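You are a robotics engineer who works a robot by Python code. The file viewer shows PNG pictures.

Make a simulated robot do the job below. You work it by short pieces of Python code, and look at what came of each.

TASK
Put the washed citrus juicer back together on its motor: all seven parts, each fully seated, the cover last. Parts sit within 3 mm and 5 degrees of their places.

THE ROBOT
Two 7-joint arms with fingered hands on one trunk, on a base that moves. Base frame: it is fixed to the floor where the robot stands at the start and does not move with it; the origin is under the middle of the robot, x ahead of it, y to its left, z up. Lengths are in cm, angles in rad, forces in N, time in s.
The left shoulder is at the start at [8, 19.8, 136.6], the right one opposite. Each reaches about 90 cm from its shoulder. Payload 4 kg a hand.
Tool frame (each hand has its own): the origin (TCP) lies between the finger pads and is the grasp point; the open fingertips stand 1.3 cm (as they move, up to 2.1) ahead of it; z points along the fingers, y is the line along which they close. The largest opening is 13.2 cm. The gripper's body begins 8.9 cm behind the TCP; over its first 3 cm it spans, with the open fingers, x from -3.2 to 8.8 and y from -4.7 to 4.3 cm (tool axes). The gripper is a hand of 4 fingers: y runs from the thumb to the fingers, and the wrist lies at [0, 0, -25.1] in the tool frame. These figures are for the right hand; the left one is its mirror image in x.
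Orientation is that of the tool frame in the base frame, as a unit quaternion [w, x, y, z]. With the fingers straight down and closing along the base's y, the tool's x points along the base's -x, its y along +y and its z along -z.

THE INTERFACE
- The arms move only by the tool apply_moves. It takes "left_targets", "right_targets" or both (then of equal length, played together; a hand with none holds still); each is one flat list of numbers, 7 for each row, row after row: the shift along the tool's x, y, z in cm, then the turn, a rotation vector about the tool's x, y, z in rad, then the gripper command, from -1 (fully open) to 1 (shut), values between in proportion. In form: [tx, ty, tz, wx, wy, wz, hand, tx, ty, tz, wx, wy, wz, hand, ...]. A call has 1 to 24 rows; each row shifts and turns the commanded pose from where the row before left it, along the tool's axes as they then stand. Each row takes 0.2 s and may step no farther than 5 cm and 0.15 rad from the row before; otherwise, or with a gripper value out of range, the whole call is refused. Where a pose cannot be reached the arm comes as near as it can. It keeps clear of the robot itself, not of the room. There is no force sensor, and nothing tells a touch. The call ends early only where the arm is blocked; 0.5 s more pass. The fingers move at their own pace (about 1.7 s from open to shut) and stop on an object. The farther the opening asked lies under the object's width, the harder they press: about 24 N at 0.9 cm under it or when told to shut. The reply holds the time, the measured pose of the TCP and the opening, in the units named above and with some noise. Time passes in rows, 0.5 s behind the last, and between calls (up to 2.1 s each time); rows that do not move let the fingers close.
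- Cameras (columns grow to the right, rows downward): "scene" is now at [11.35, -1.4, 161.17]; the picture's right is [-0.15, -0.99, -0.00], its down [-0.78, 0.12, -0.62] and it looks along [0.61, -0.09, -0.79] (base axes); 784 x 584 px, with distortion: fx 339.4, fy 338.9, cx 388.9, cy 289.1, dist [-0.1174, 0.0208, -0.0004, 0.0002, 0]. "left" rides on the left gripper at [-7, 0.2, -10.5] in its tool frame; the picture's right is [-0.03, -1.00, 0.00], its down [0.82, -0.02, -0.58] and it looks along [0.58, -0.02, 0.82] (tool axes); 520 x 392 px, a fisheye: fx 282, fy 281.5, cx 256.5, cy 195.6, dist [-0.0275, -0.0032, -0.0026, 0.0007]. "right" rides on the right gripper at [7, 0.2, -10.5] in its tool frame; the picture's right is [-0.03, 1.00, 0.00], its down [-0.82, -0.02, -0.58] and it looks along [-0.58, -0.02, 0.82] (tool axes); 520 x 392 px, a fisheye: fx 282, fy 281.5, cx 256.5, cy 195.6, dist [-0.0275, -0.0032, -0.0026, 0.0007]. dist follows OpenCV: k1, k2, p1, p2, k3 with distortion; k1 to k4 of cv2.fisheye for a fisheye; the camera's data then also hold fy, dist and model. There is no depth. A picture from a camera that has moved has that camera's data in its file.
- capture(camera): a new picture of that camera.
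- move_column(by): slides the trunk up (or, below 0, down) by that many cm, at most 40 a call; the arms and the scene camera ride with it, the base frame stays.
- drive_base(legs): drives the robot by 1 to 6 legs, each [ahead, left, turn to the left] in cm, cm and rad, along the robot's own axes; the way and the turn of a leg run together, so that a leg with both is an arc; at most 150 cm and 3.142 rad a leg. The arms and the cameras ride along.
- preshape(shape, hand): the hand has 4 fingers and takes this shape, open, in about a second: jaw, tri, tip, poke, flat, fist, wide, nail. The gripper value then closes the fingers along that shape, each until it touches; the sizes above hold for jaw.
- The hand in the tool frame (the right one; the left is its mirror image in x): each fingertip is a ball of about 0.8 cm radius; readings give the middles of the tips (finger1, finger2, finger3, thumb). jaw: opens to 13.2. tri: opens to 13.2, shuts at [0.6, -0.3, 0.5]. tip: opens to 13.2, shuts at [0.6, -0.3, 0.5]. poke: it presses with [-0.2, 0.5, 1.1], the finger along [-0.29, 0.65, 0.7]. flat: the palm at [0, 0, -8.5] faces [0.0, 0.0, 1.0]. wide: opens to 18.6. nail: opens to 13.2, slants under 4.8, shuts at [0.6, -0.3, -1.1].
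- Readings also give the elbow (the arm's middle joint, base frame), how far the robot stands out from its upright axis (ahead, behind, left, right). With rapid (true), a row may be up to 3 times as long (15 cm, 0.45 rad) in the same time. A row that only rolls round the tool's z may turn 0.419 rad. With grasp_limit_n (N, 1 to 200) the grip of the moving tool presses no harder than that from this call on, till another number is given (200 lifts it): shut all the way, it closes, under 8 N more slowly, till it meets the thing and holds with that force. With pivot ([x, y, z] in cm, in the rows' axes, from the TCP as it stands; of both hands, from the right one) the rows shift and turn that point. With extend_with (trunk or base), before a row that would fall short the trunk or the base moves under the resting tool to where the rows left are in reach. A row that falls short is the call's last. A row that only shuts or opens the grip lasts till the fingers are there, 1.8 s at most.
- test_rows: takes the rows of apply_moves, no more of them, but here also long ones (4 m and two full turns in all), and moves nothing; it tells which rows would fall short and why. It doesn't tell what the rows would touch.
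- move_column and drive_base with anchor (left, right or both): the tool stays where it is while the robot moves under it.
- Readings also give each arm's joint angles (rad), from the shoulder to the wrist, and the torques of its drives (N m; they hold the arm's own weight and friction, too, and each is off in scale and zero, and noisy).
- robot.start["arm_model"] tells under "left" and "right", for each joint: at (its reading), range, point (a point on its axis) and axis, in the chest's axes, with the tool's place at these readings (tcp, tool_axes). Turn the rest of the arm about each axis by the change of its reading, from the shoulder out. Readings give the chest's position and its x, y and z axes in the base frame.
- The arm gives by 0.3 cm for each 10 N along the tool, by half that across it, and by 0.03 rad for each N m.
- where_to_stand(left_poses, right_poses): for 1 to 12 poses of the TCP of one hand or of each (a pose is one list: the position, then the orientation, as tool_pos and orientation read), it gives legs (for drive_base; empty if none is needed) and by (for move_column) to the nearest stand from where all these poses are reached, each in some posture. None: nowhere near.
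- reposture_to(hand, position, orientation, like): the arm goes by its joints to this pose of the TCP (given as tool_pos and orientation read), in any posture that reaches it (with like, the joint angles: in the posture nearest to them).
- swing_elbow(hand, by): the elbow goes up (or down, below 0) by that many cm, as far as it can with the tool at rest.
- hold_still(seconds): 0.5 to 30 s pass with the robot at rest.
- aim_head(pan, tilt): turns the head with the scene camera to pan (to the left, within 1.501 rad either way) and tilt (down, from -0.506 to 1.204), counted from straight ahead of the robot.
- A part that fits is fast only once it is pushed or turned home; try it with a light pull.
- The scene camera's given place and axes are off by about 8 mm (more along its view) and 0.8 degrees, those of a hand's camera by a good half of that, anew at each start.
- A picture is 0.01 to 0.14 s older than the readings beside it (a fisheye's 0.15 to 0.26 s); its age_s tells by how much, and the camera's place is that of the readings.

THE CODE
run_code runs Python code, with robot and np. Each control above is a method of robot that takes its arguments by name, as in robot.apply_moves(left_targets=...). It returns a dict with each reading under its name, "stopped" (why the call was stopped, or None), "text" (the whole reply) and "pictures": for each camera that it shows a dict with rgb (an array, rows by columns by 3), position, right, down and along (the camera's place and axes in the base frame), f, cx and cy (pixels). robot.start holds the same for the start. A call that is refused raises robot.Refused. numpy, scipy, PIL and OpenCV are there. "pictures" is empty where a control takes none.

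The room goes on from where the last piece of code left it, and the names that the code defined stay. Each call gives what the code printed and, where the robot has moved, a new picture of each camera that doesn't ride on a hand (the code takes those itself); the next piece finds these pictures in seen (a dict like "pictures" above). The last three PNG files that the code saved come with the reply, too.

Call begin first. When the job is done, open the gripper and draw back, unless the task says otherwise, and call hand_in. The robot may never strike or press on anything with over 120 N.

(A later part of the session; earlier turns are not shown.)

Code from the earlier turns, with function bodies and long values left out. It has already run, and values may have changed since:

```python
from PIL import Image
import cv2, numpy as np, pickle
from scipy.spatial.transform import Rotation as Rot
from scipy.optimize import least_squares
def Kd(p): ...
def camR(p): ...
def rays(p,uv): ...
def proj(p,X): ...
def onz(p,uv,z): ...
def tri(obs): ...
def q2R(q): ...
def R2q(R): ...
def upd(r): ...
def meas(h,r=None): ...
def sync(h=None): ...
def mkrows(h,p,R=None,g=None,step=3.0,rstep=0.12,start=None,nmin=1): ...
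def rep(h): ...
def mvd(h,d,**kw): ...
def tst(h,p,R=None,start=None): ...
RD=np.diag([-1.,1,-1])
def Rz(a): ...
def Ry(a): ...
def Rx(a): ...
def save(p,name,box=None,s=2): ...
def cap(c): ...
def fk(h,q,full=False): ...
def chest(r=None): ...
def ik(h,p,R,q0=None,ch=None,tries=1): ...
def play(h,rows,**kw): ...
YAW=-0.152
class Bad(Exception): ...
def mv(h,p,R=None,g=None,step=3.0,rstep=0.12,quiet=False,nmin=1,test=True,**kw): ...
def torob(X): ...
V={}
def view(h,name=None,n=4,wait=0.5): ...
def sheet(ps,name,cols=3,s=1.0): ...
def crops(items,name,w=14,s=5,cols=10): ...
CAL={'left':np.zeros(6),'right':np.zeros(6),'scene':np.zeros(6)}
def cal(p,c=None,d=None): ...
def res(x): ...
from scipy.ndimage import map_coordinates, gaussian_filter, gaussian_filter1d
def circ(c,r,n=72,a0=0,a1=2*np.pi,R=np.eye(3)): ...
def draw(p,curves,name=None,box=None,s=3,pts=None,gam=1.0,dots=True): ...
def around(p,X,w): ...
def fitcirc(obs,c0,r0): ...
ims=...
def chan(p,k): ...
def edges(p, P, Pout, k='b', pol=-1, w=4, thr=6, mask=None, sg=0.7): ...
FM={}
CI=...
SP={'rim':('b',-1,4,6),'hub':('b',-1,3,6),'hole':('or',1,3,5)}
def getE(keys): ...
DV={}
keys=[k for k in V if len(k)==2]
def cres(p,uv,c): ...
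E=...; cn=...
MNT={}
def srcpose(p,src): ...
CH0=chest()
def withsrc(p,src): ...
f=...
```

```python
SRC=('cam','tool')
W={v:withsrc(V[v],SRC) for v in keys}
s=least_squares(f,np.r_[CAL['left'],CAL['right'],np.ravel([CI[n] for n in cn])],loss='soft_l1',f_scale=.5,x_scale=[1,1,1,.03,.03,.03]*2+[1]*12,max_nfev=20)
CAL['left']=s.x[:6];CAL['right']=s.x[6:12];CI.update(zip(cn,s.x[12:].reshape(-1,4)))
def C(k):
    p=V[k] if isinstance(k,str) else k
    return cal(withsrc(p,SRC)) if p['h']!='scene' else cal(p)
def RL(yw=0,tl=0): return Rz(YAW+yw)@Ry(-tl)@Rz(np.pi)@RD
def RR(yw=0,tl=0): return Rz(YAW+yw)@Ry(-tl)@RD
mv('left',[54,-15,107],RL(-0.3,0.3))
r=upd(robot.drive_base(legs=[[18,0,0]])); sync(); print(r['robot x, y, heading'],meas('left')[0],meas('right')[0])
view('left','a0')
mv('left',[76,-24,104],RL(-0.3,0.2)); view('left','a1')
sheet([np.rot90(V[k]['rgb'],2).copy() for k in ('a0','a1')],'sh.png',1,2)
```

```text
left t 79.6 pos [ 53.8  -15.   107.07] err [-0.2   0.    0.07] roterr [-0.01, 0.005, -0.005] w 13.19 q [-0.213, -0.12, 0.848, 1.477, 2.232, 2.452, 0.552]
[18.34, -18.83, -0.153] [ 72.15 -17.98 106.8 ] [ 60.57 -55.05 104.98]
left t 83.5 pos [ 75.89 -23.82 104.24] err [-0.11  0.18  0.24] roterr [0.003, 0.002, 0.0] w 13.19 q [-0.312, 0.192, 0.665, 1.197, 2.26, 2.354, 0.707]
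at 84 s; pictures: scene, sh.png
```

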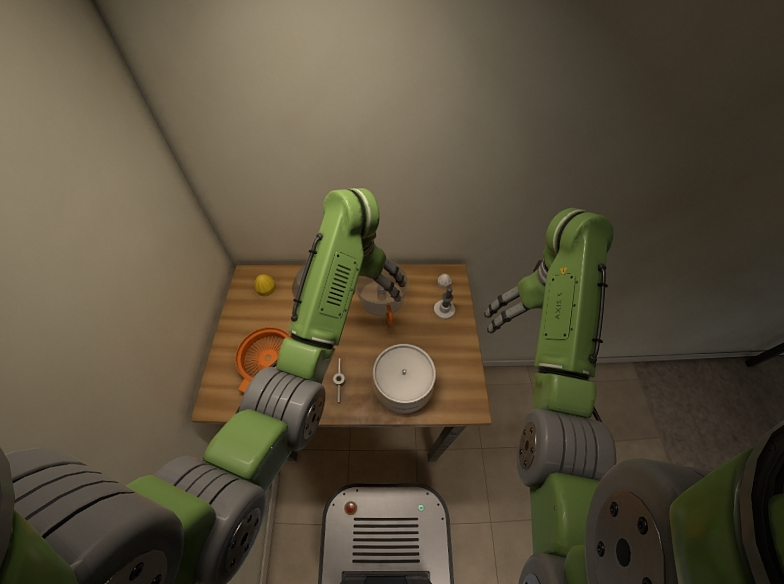

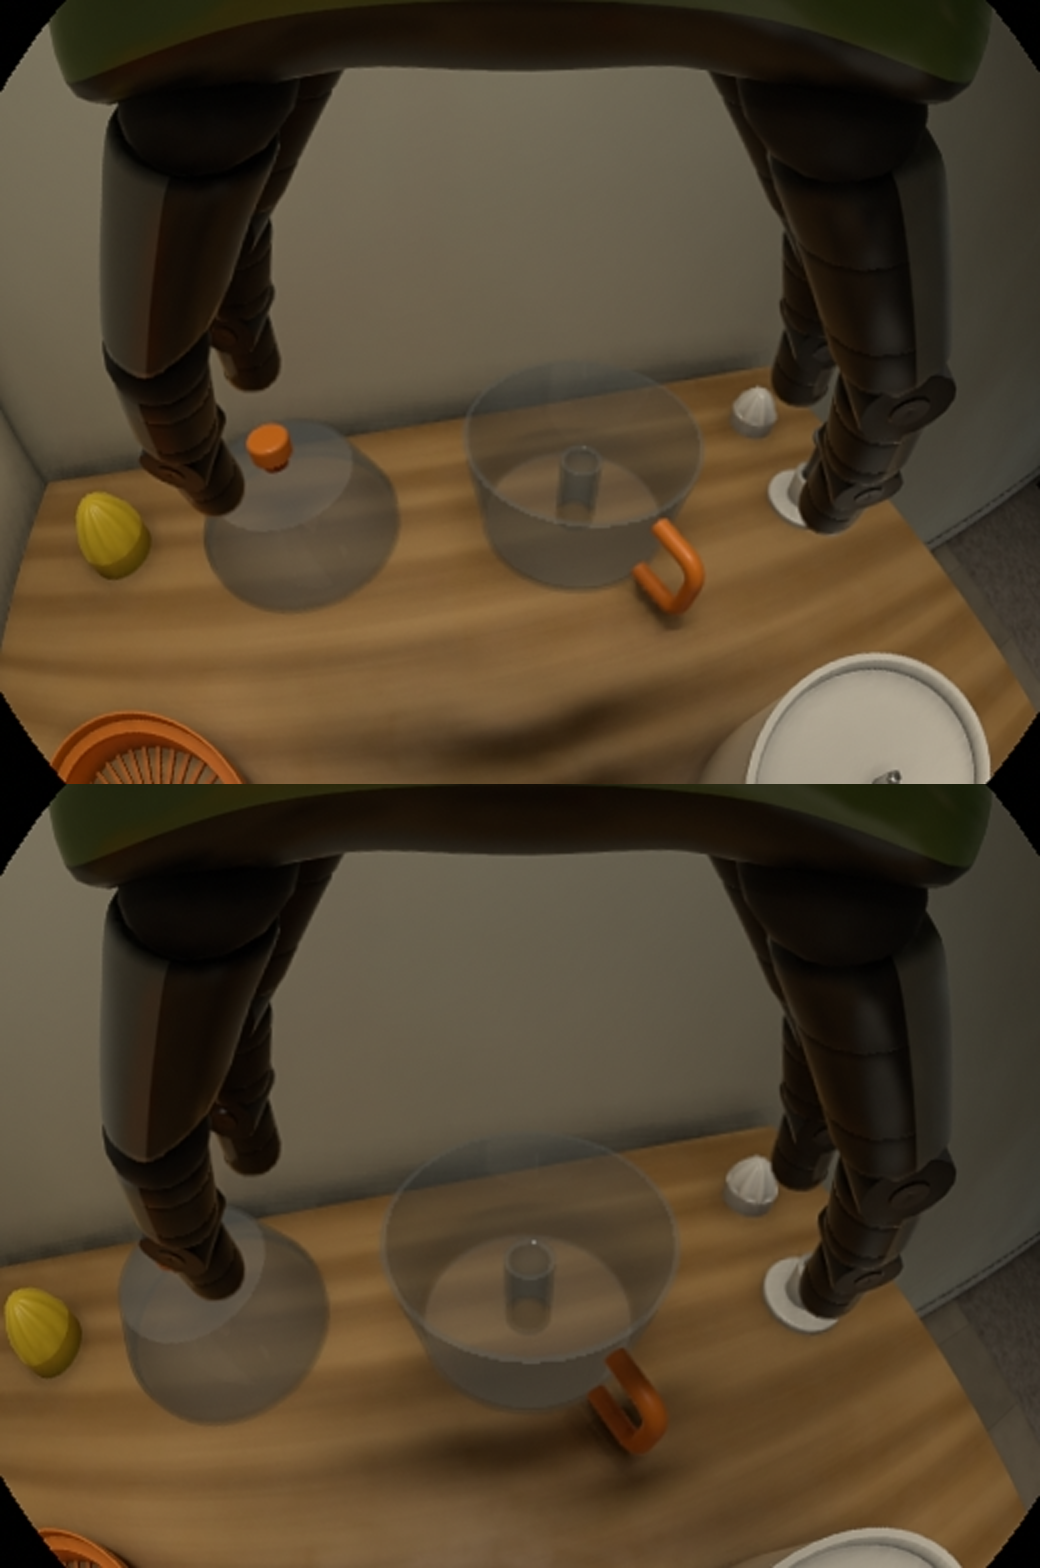

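```python
mv('right',[56,-62,105],RR(0,0))
for nm,P,yw,tl in (('a2',[86,-26,101],-0.3,0.1),('a3',[82,-38,101],-0.7,0.25),('a4',[75,-41,100],-0.3,0.45)):
    try: mv('left',P,RL(yw,tl)); view('left',nm)
    except Bad as e: print(nm,e)
def up(k): return np.rot90((V[k] if isinstance(k,str) else k)['rgb'],2).copy()
for k in ('a2','a3','a4'):
    if k in V: save(up(k),k+'.png',(60,60,460,392),3)
```

```text
right t 85.1 pos [ 55.74 -62.37 105.26] err [-0.26 -0.37  0.26] roterr [0.006, -0.004, -0.0] w 13.18 q [0.459, -0.4, 1.456, 0.906, 2.114, 2.564, 0.079]
left t 86.5 pos [ 85.87 -25.93 101.22] err [-0.13  0.07  0.22] roterr [0.005, 0.0, -0.002] w 13.19 q [-0.267, 0.827, 0.209, 0.665, 2.506, 1.951, 0.901]
left t 88.5 pos [ 81.77 -38.08 101.21] err [-0.23 -0.08  0.21] roterr [-0.0, -0.003, -0.002] w 13.19 q [-0.443, 0.759, 0.22, 0.756, 2.642, 1.794, 0.757]
left t 90.3 pos [ 74.8  -41.06 100.22] err [-0.2  -0.06  0.22] roterr [0.002, -0.006, 0.006] w 13.19 q [-0.634, 0.387, 0.333, 1.161, 2.454, 1.745, 1.36]
at 91 s; pictures: scene, a2.png, a3.png, a4.png
```

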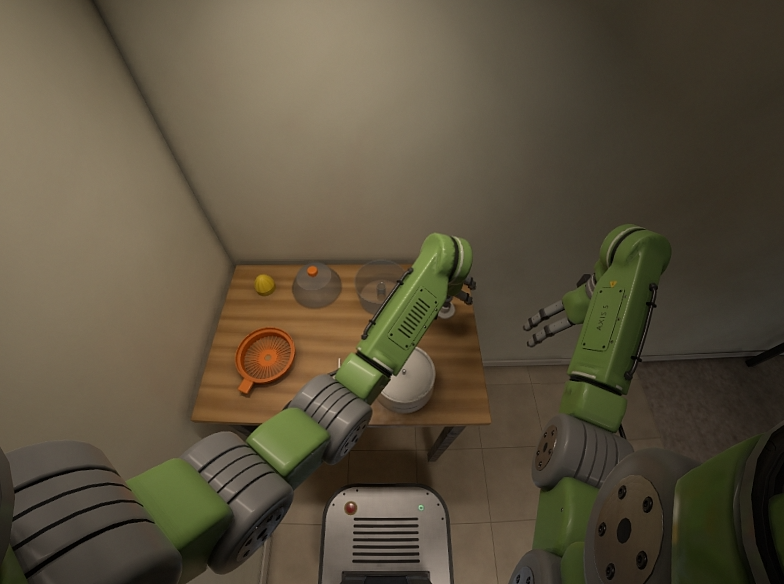

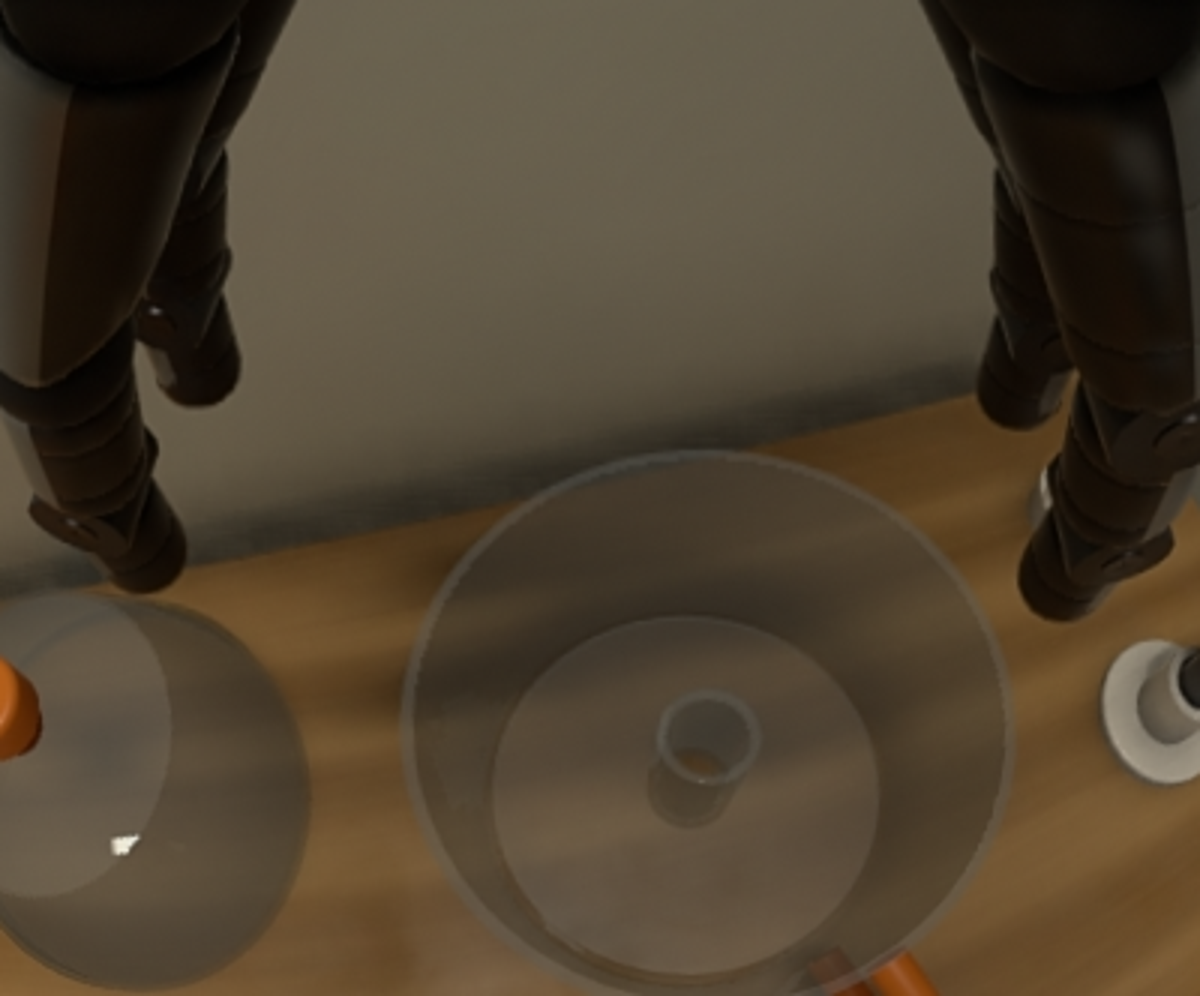

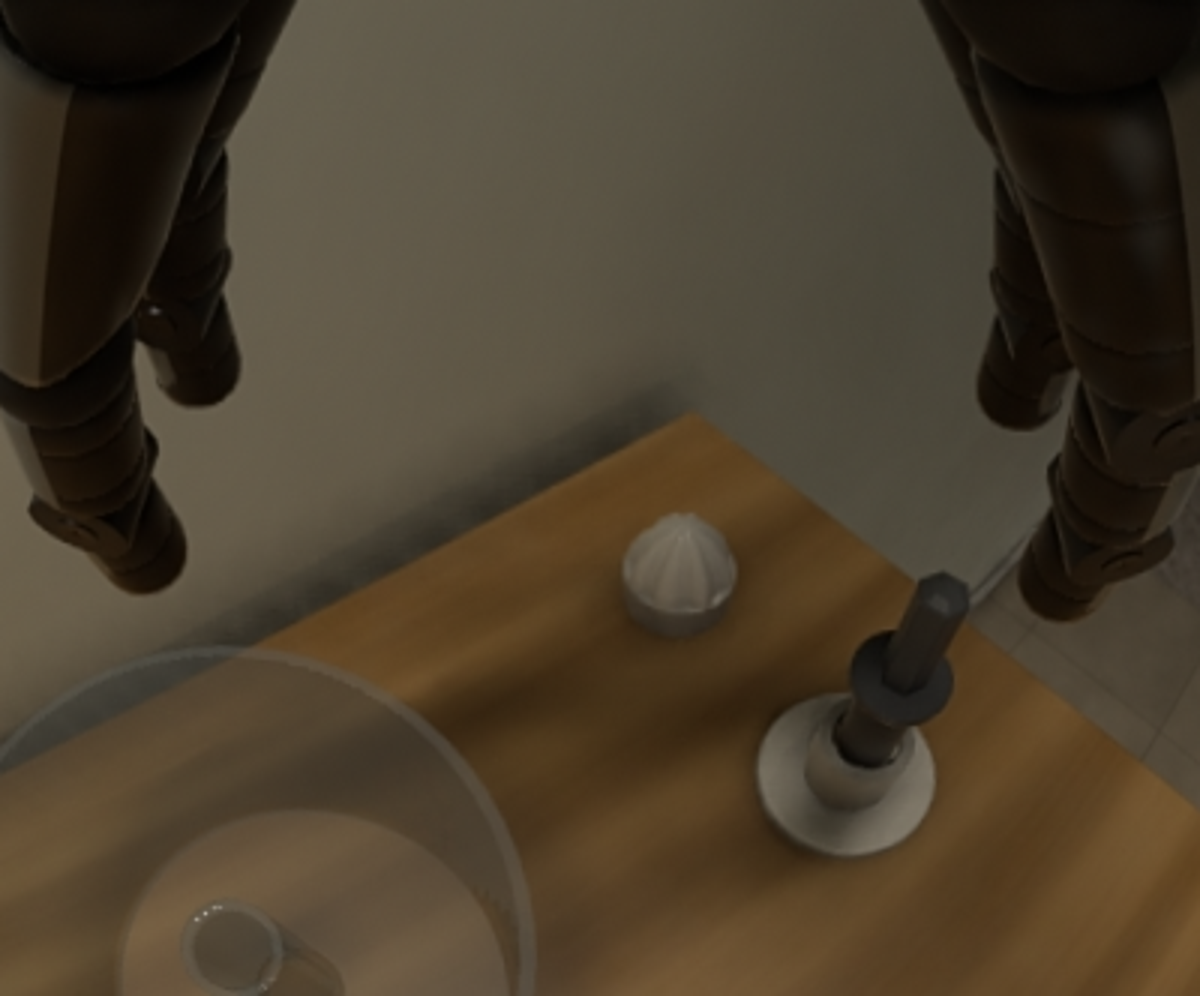

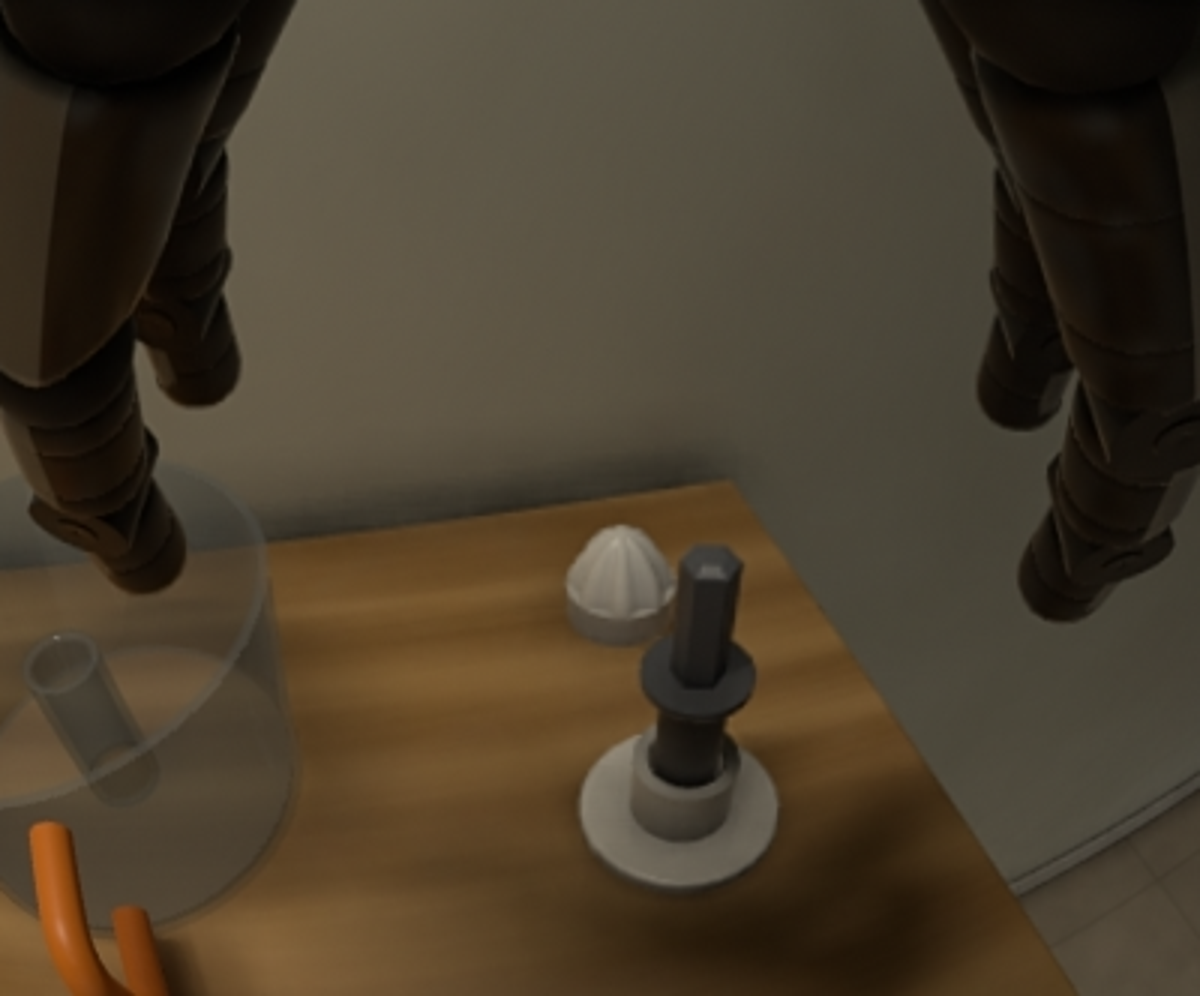

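```python
def U(pts,box=(60,60),s=3):
    a=np.array(pts,float).reshape(-1,2); return np.c_[519-(box[0]+(a[:,0]+.5)/s-.5),391-(box[1]+(a[:,1]+.5)/s-.5)]
def U2(pts,row=0): 
    a=np.array(pts,float).reshape(-1,2)-[0,784*row]; return U(a,(0,0),2)
a0,a1,a2,a3,a4=[C('a%d'%i) for i in range(5)]
print('sp top',tri([(a3,U((942,595))[0]),(a4,U((713,563))[0])]))
print('collar',fitcirc([(a3,U([(851,675),(953,680),(905,725),(875,636)])),(a4,U([(641,675),(755,678),(697,716),(660,643),(740,645)]))],[77,-44,92],1.3))
print('stand',fitcirc([(a3,U([(757,772),(935,775),(848,855),(830,695)])),(a4,U([(580,803),(778,805),(680,886),(625,742)])),(a2,U([(1103,705),(1160,641),(1168,783)]))],[77,-44,85.5],2.8))
print('jug rim',fitcirc([(a2,U([(402,710),(1014,740),(700,451),(500,922),(920,940)])),(a3,U([(205,647),(535,950),(420,720)])),(a0,U2([(464,432),(703,455),(585,364),(585,527)])),(a1,U2([(383,1240),(678,1245),(530,1135),(530,1362)],1))],[85,-28,93],7.3))
print('jug floor',fitcirc([(a2,U([(493,795),(879,795),(686,616),(686,974)])),(a3,U([(121,975),(295,810),(505,975)])),(a1,U2([(427,1315),(630,1315),(530,1236)],1))],[85,-28,85.5],6.3))
print('tube top',fitcirc([(a2,U([(657,738),(761,738),(709,690),(709,785)])),(a3,U([(183,942),(283,948),(225,900),(240,993)])),(a4,U([(25,668),(100,662),(62,634),(62,695)]))],[85,-28,90],1.3))
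print('small tip',tri([(a3,U((684,517))[0]),(a4,U((622,528))[0]),(a1,U2((757,1158),1)[0])]))
print('rim check')
for k in ('a0','a1'):
    p=C(k);c=CI['rim'];e=edges(p,circ(c[:3],c[3]),circ(c[:3],c[3]+.1),'b',-1,6,6,FM['left'])
    s=least_squares(lambda x:cres(p,e,np.r_[c[:2]+x[:2],c[2:]]),[0,0],loss='soft_l1',f_scale=.3);print(len(e),s.x)
```

```text
sp top (array([ 77.24, -44.85,  95.02]), [0.6, 0.6])
collar (array([ 77.16, -44.79,  91.51,   1.44]), np.float64(0.5817244994552174))
stand (array([ 77.17, -44.78,  85.53,   2.96]), np.float64(0.4231611406940609))
jug rim (array([ 84.1 , -28.07,  92.97,   7.24]), np.float64(1.42594096765469))
jug floor (array([ 84.02, -28.02,  85.58,   6.  ]), np.float64(0.830904977772521))
tube top (array([ 84.11, -28.02,  90.63,   1.31]), np.float64(0.6748220418083442))
small tip (array([ 86.67, -47.29,  88.61]), [1.7, 0.5, 1.0])
rim check
32 [0.05 0.03]
14 [0.04 0.1 ]
at 91 s; pictures: none, as the robot has not moved
```

```python
def vcam(p,X,half,px=500,up_=np.array([0,0,1.]),gam=0.7):
    # pinhole view centred on X, half width in cm at X
    o=np.array(p['position']);a=np.array(X,float)-o;d=np.linalg.norm(a);a/=d
    r=np.cross(a,up_);r/=np.linalg.norm(r);dn=np.cross(a,r);f=px/2*d/half
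    g=(np.arange(px)-(px-1)/2)/f;xx,yy=np.meshgrid(g,g)
    D=a+xx[...,None]*r+yy[...,None]*dn
    uv=proj(p,o+D.reshape(-1,3)).reshape(px,px,2).astype(np.float32)
    im=cv2.remap(p['rgb'].astype(np.float32),uv[...,0],uv[...,1],cv2.INTER_CUBIC)
    im=np.clip(im,0,255)/255
    im=(255*np.clip(im/max(np.percentile(im,99.7),.2),0,1)**gam).astype(np.uint8)
    return dict(position=o,right=r,down=dn,along=a,f=f,fy=f,cx=(px-1)/2,cy=(px-1)/2,dist=np.zeros(5),model='radial',rgb=im,h='virt')
def rings(c,L,n=40): return [circ([c[0],c[1],z],r,n) for z,r in L]
def vs(ks,X,half,curves,name='sh.png',cols=2,px=700,**kw):
    out=[];vv=[]
    for k in ks:
        v=vcam(C(k) if isinstance(k,str) else k,X,half,px,**kw); vv.append(v); out.append(draw(v,curves,s=1))
    sheet(out,name,cols); return vv
SPc=[77.18,-44.8]
vv=vs(['a3','a4','l7','r6'],SPc+[90.2],6,rings(SPc,[(85.53,2.96),(91.5,1.44),(95,0.65),(88,1.4),(88,0.95)]))
```

```text
at 91 s; pictures: sh.png
```

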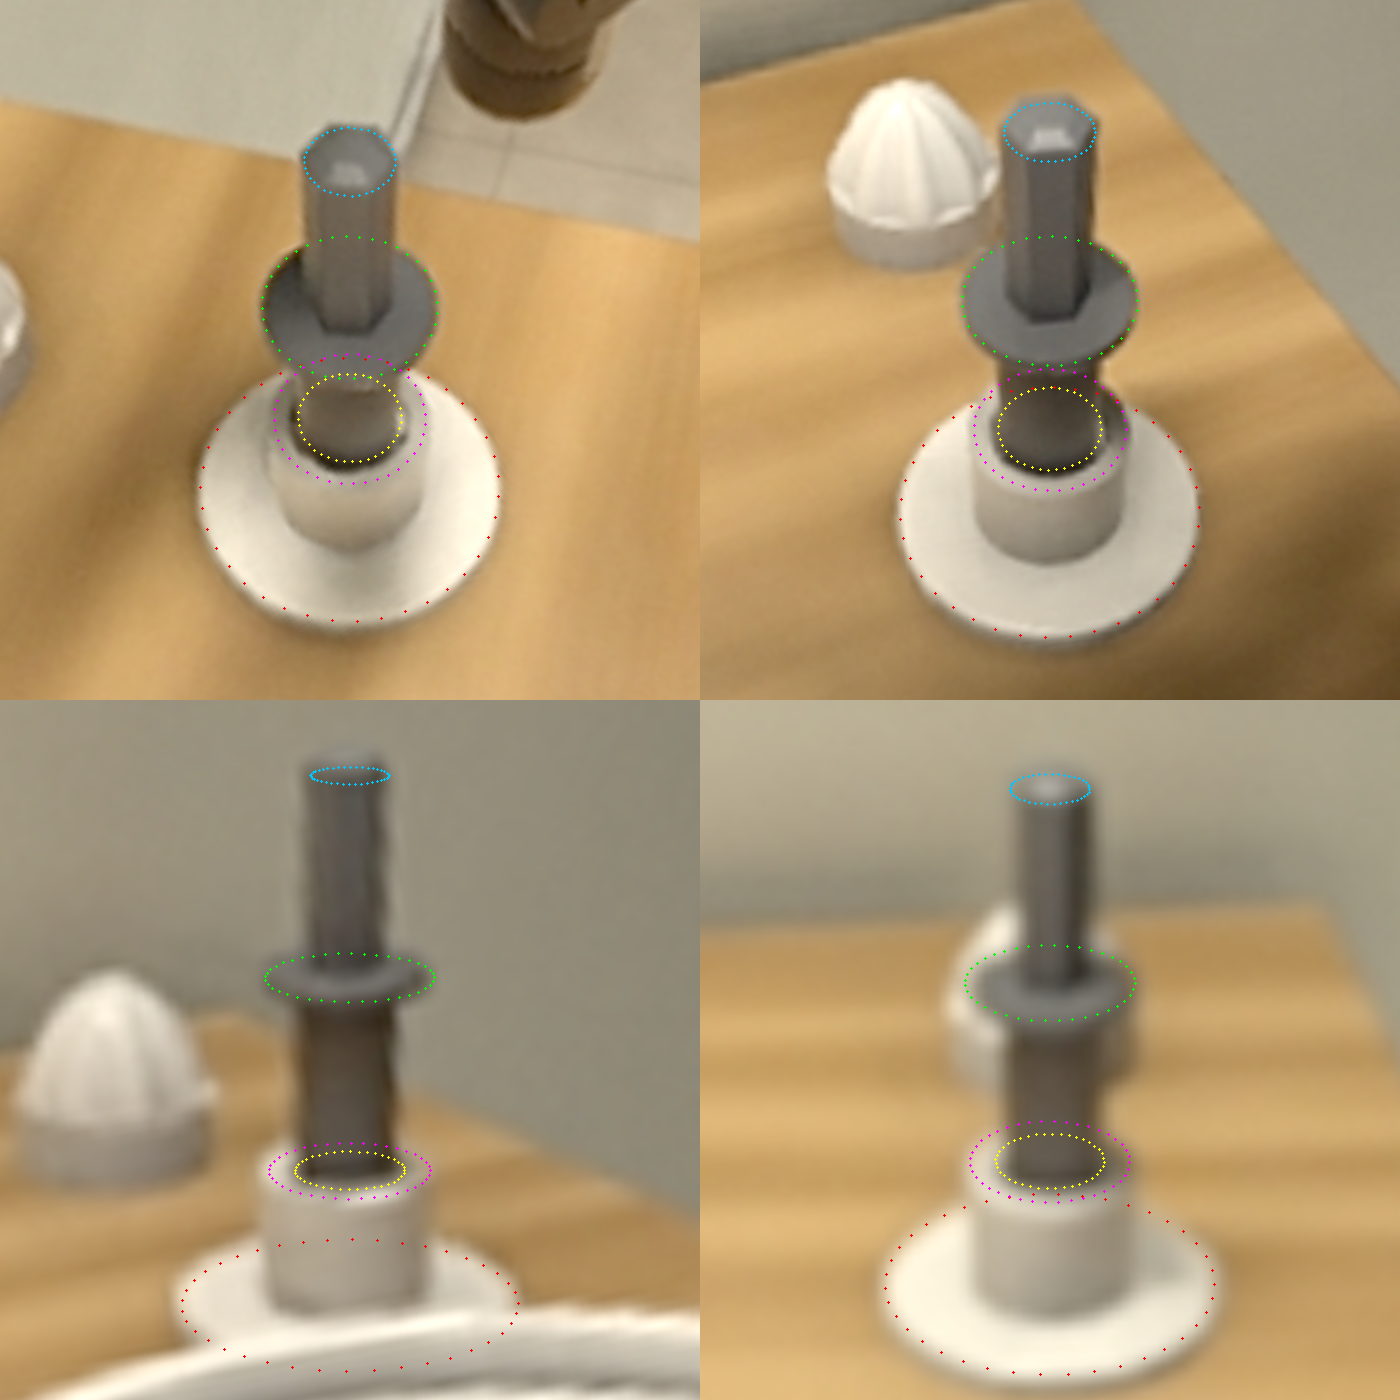

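```python
STc=[69.81,3.89]
vv=vs(['l1','l0','l5','l7'],STc+[86.5],9.5,rings(STc,[(85.3,0.75),(87.7,7.5)]))
PDc=[60.98,-14.08]
vv=vs(['l2','l7','l0','l5'],PDc+[86.5],7,rings(PDc,[(87.03,1.41),(85.15,1.41)]),name='sh2.png')
```

```text
at 91 s; pictures: sh.png, sh2.png
```

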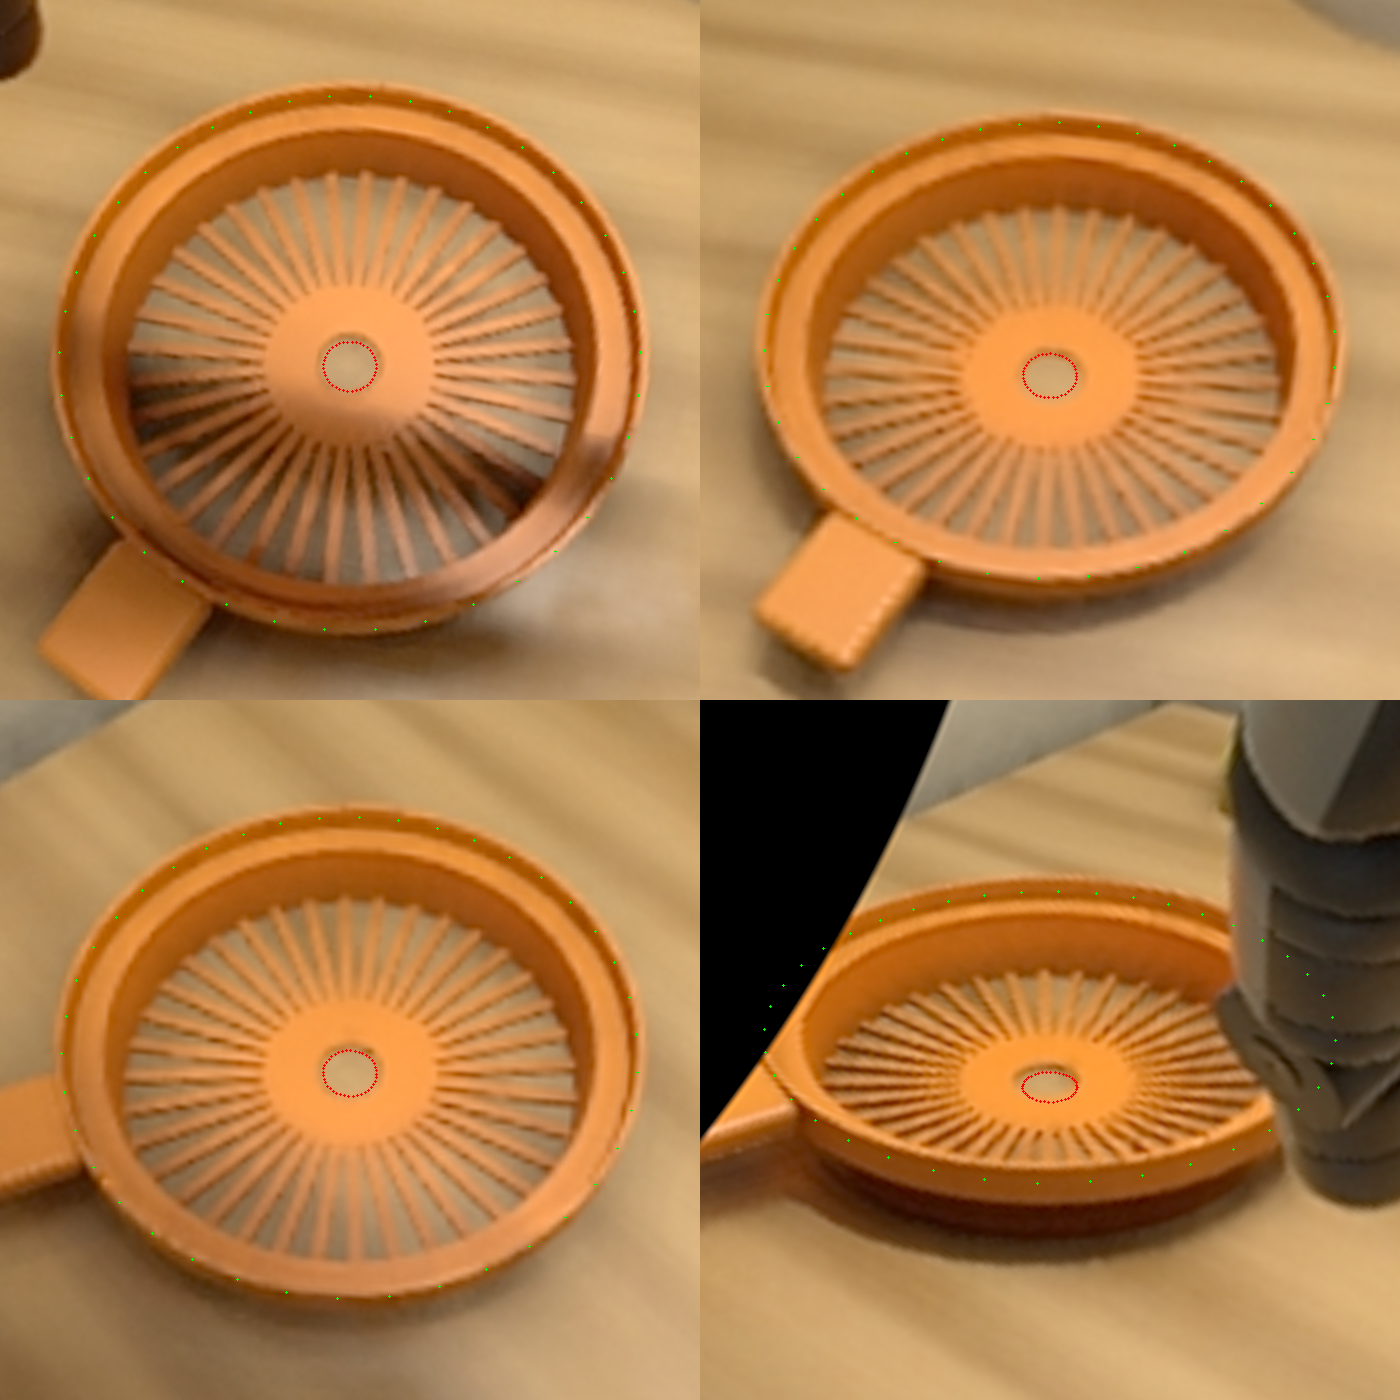

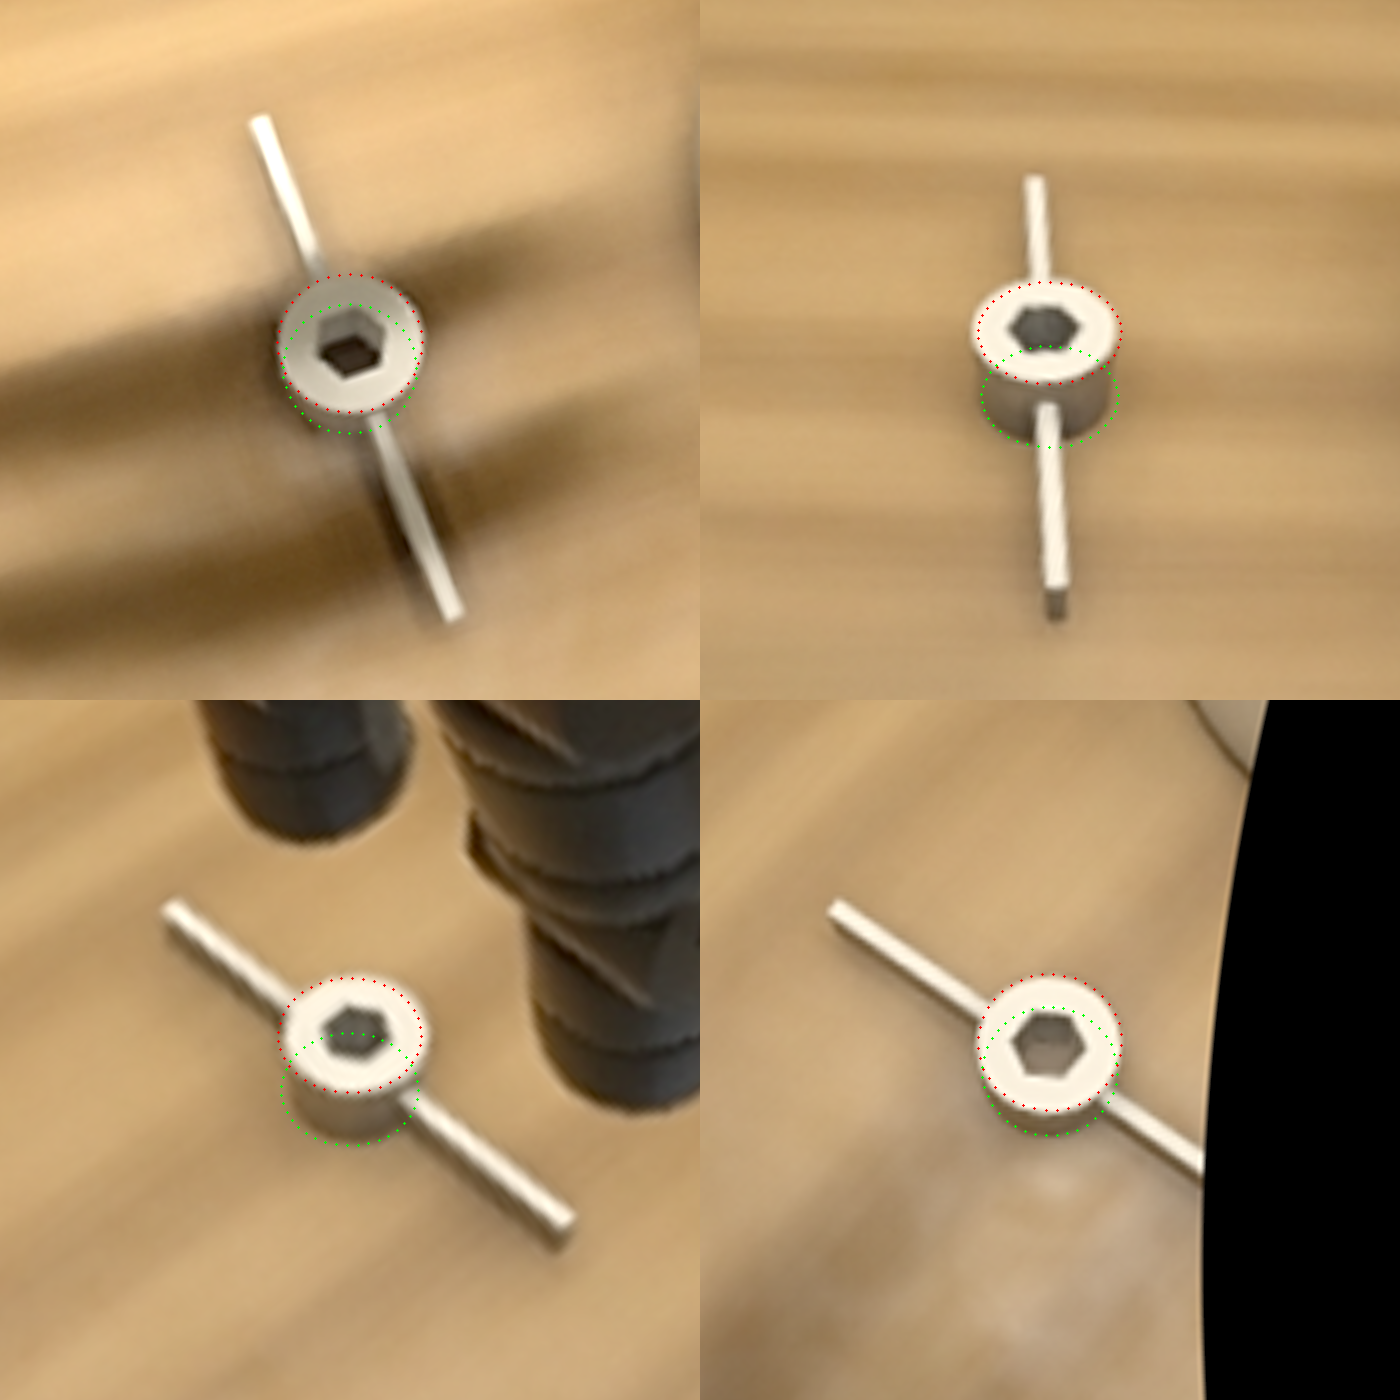

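```python
v1,v0,v5,v7=[vcam(C(k),STc+[86.5],9.5,700) for k in ['l1','l0','l5','l7']]
print('lip top outer',fitcirc([(v1,[(53,355),(350,80),(650,355),(350,634)]),(v0,[(54,345),(350,110),(647,340)]),(v5,[(54,345),(350,103),(647,345)]),(v7,[(350,176),(350,470)])],STc+[88],7.6))
print('flange inner',fitcirc([(v1,[(105,355),(350,128),(596,355),(350,585)]),(v0,[(105,350),(350,156),(597,350),(350,549)]),(v5,[(105,350),(350,150),(596,350),(350,562)]),(v7,[(350,214)])],STc+[87.3],6.4))
print('flange outer',fitcirc([(v1,[(72,355),(350,105),(630,355)]),(v0,[(72,350),(350,135),(628,345)]),(v5,[(72,350),(350,127),(627,350)]),(v7,[(350,198)])],STc+[87.3],7.2))
print('floor',fitcirc([(v1,[(133,365),(350,172),(572,365)]),(v0,[(125,385),(350,207),(578,380)]),(v5,[(128,380),(350,197),(574,380)]),(v7,[(350,272)])],STc+[85.4],6.2))
def zat(p,uv,c,r,near=True):
    v=rays(p,uv)[0];o=p['position'];a=v[0]**2+v[1]**2;d=o[:2]-np.array(c[:2]);b=d@v[:2];D=np.sqrt(max(b*b-a*(d@d-r*r),0));t=(-b-D)/a if near else (-b+D)/a;return o+t*v
print('lip bottom',zat(v7,(350,503),STc,7.6),'lip top',zat(v7,(350,470),STc,7.6),'basket bottom',zat(v7,(350,540),STc,6.4))
print('tab',tri([(v1,(38,650)),(v0,(55,612))]),tri([(v1,(212,607)),(v0,(226,572))]),tri([(v1,(122,541)),(v0,(130,512))]))
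p2,p7,p0,p5=[vcam(C(k),PDc+[86.5],7,700) for k in ['l2','l7','l0','l5']]
print('pad far',tri([(p2,(259,118)),(p7,(334,177)),(p0,(169,205)),(p5,(133,206))]))
print('pad near',tri([(p2,(456,619)),(p7,(356,586)),(p0,(569,524))]))
print(onz(p5,[(313,346),(330,314),(370,315),(386,345),(366,378),(329,375)],87.03)-[*PDc,0])
print(onz(p2,[(317,322),(350,305),(385,325),(382,364),(348,380),(317,360)],87.03)-[*PDc,0])
s3,s4=[vcam(C(k),SPc+[90.2],6,700) for k in ['a3','a4']]
print(onz(s4,[(307,300),(330,322),(372,320),(392,297)],91.5)-[*SPc,0],onz(s3,[(306,308),(325,331),(368,333),(392,308)],91.5)-[*SPc,0])
MOc=list(CI['rim'][:2]);print(CI)
vv=vs(['l2','l3','l4','l8','l7','r5'],MOc+[92.6],1.6,rings(MOc,[(91.8,0.5),(93.4,0.5)]),cols=3,px=450)
```

```text
lip top outer (array([69.8 ,  3.85, 88.17,  7.62]), np.float64(1.7589916289913612))
flange inner (array([69.81,  3.86, 87.4 ,  6.47]), np.float64(1.9877793200579323))
flange outer (array([69.75,  3.85, 87.61,  7.25]), np.float64(1.8253274218712647))
floor (array([69.85,  3.85, 85.51,  6.21]), np.float64(2.0439489957791706))
lip bottom [63.18  0.18 87.22] lip top [63.18  0.18 88.13] basket bottom [64.23  0.76 85.17]
tab (array([61.35, 10.4 , 87.43]), [1.3, 1.3]) (array([62.67,  6.58, 87.13]), [0.9, 0.9]) (array([63.99,  8.95, 87.48]), [1.4, 1.3])
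pad far (array([ 66.36, -14.59,  86.57]), [3.8, 2.9, 4.3, 4.1])
pad near (array([ 55.33, -13.42,  86.57]), [4.5, 4.2, 4.8])
[[ 0.57  0.45 87.03]
 [ 0.62 -0.29 87.03]
 [-0.08 -0.67 87.03]
 [-0.66 -0.28 87.03]
 [-0.66  0.5  87.03]
 [-0.01  0.81 87.03]]
[[ 0.65  0.39 87.03]
 [ 0.67 -0.35 87.03]
 [-0.01 -0.78 87.03]
 [-0.69 -0.36 87.03]
 [-0.67  0.37 87.03]
 [-0.04  0.73 87.03]]
[[ 0.35  0.6  91.5 ]
 [-0.26  0.56 91.5 ]
 [-0.61 -0.02 91.5 ]
 [-0.38 -0.59 91.5 ]] [[ 0.7   0.14 91.5 ]
 [ 0.34  0.56 91.5 ]
 [-0.36  0.53 91.5 ]
 [-0.7  -0.01 91.5 ]]
{'rim': array([ 58.05, -29.45,  92.7 ,   7.12]), 'hub': array([ 60.98, -14.08,  87.03,   1.41]), 'hole': array([69.81,  3.89, 85.28,  0.75]), 'str': [69.83, 3.94, 87.7, 7.0]}
at 91 s; pictures: sh.png
```

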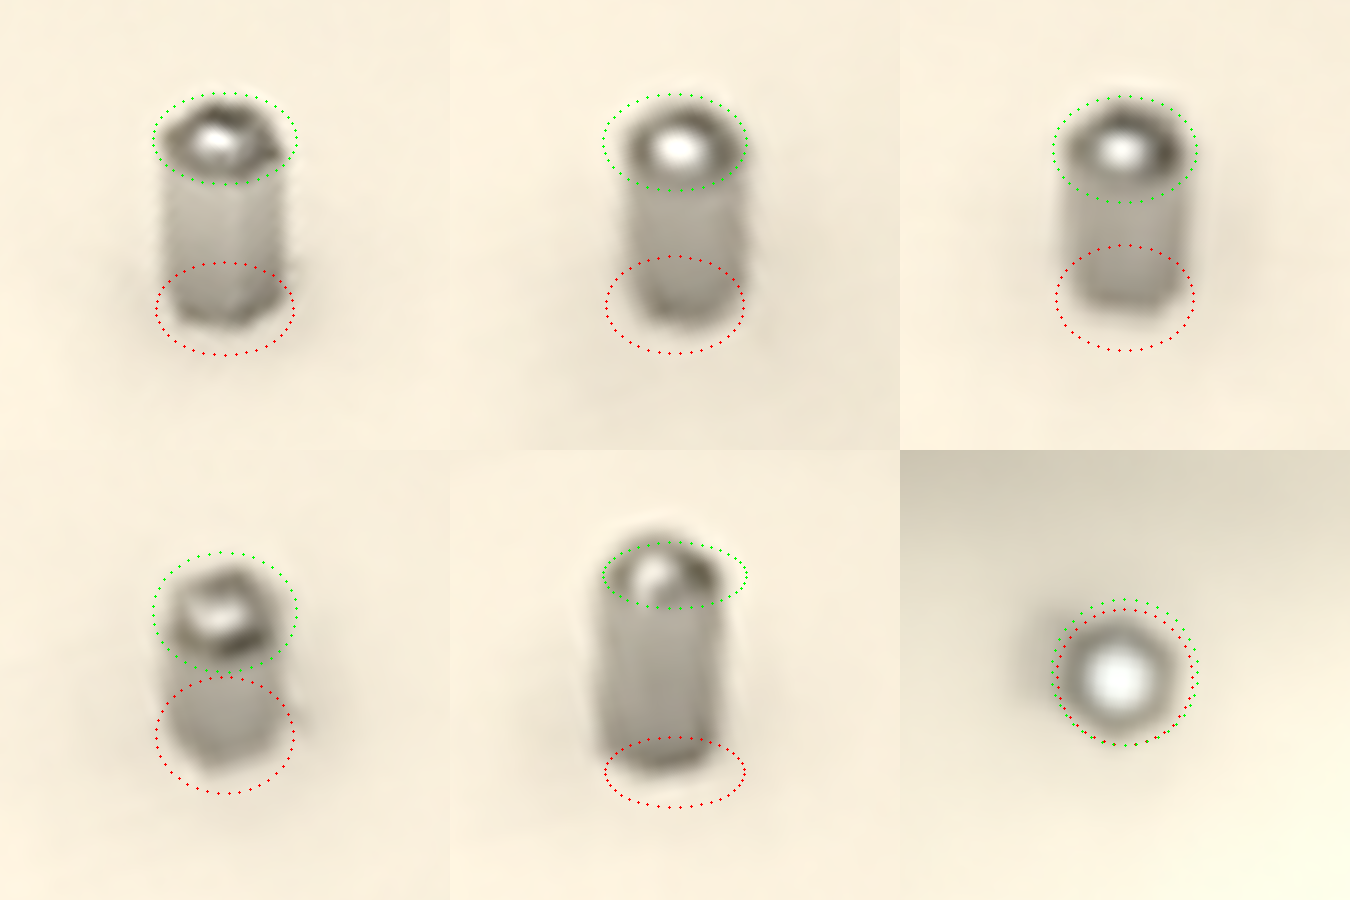

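```python
mv('left',[66,-32,104],RL(-0.3,0.1))
for nm,yw,d in (('m0',-0.4,3.5),('m1',0.3,3.5),('m2',-1.1,4.5),('m3',-0.75,1.0)):
    R=RL(yw,0); fw=Rz(YAW+yw)@[1,0,0]
    mv('left',np.array([*MOc,96.0])+d*fw,R); view('left',nm,n=6)
mv('left',[58,-24,104],RL(-0.5,0.1))
vv=vs(['m0','m1','m2','m3'],MOc+[92.8],1.5,[],cols=2,px=600,up_=np.array([1.,0,0]))
```

```text
left t 92.3 pos [ 65.78 -32.03 104.23] err [-0.22 -0.03  0.23] roterr [-0.006, -0.01, -0.003] w 13.19 q [-0.572, 0.108, 0.745, 1.218, 2.068, 2.576, 0.785]
left t 93.7 pos [ 60.68 -31.21  95.98] err [-0.35  0.07 -0.02] roterr [-0.002, -0.001, 0.001] w 13.19 q [-0.62, 0.052, 0.588, 1.262, 2.203, 2.438, 0.857]
left t 95.8 pos [ 61.22 -28.84  96.16] err [-0.29  0.09  0.16] roterr [0.002, -0.004, 0.0] w 13.19 q [-0.574, 0.047, 0.515, 1.377, 2.143, 2.512, 1.452]
left t 99.2 pos [ 59.12 -33.68  96.18] err [-0.34  0.04  0.18] roterr [0.0, -0.003, 0.002] w 13.19 q [-0.686, 0.047, 0.658, 1.176, 2.229, 2.398, 0.251]
left t 100.7 pos [ 58.31 -30.2   96.12] err [-0.36  0.03  0.12] roterr [-0.001, -0.002, 0.004] w 13.19 q [-0.641, -0.065, 0.674, 1.311, 2.175, 2.473, 0.506]
left t 102.5 pos [ 58.16 -23.94 104.25] err [0.16 0.06 0.25] roterr [-0.0, -0.001, 0.002] w 13.19 q [-0.529, -0.433, 1.112, 1.415, 2.04, 2.639, 0.504]
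at 103 s; pictures: scene, sh.png
```

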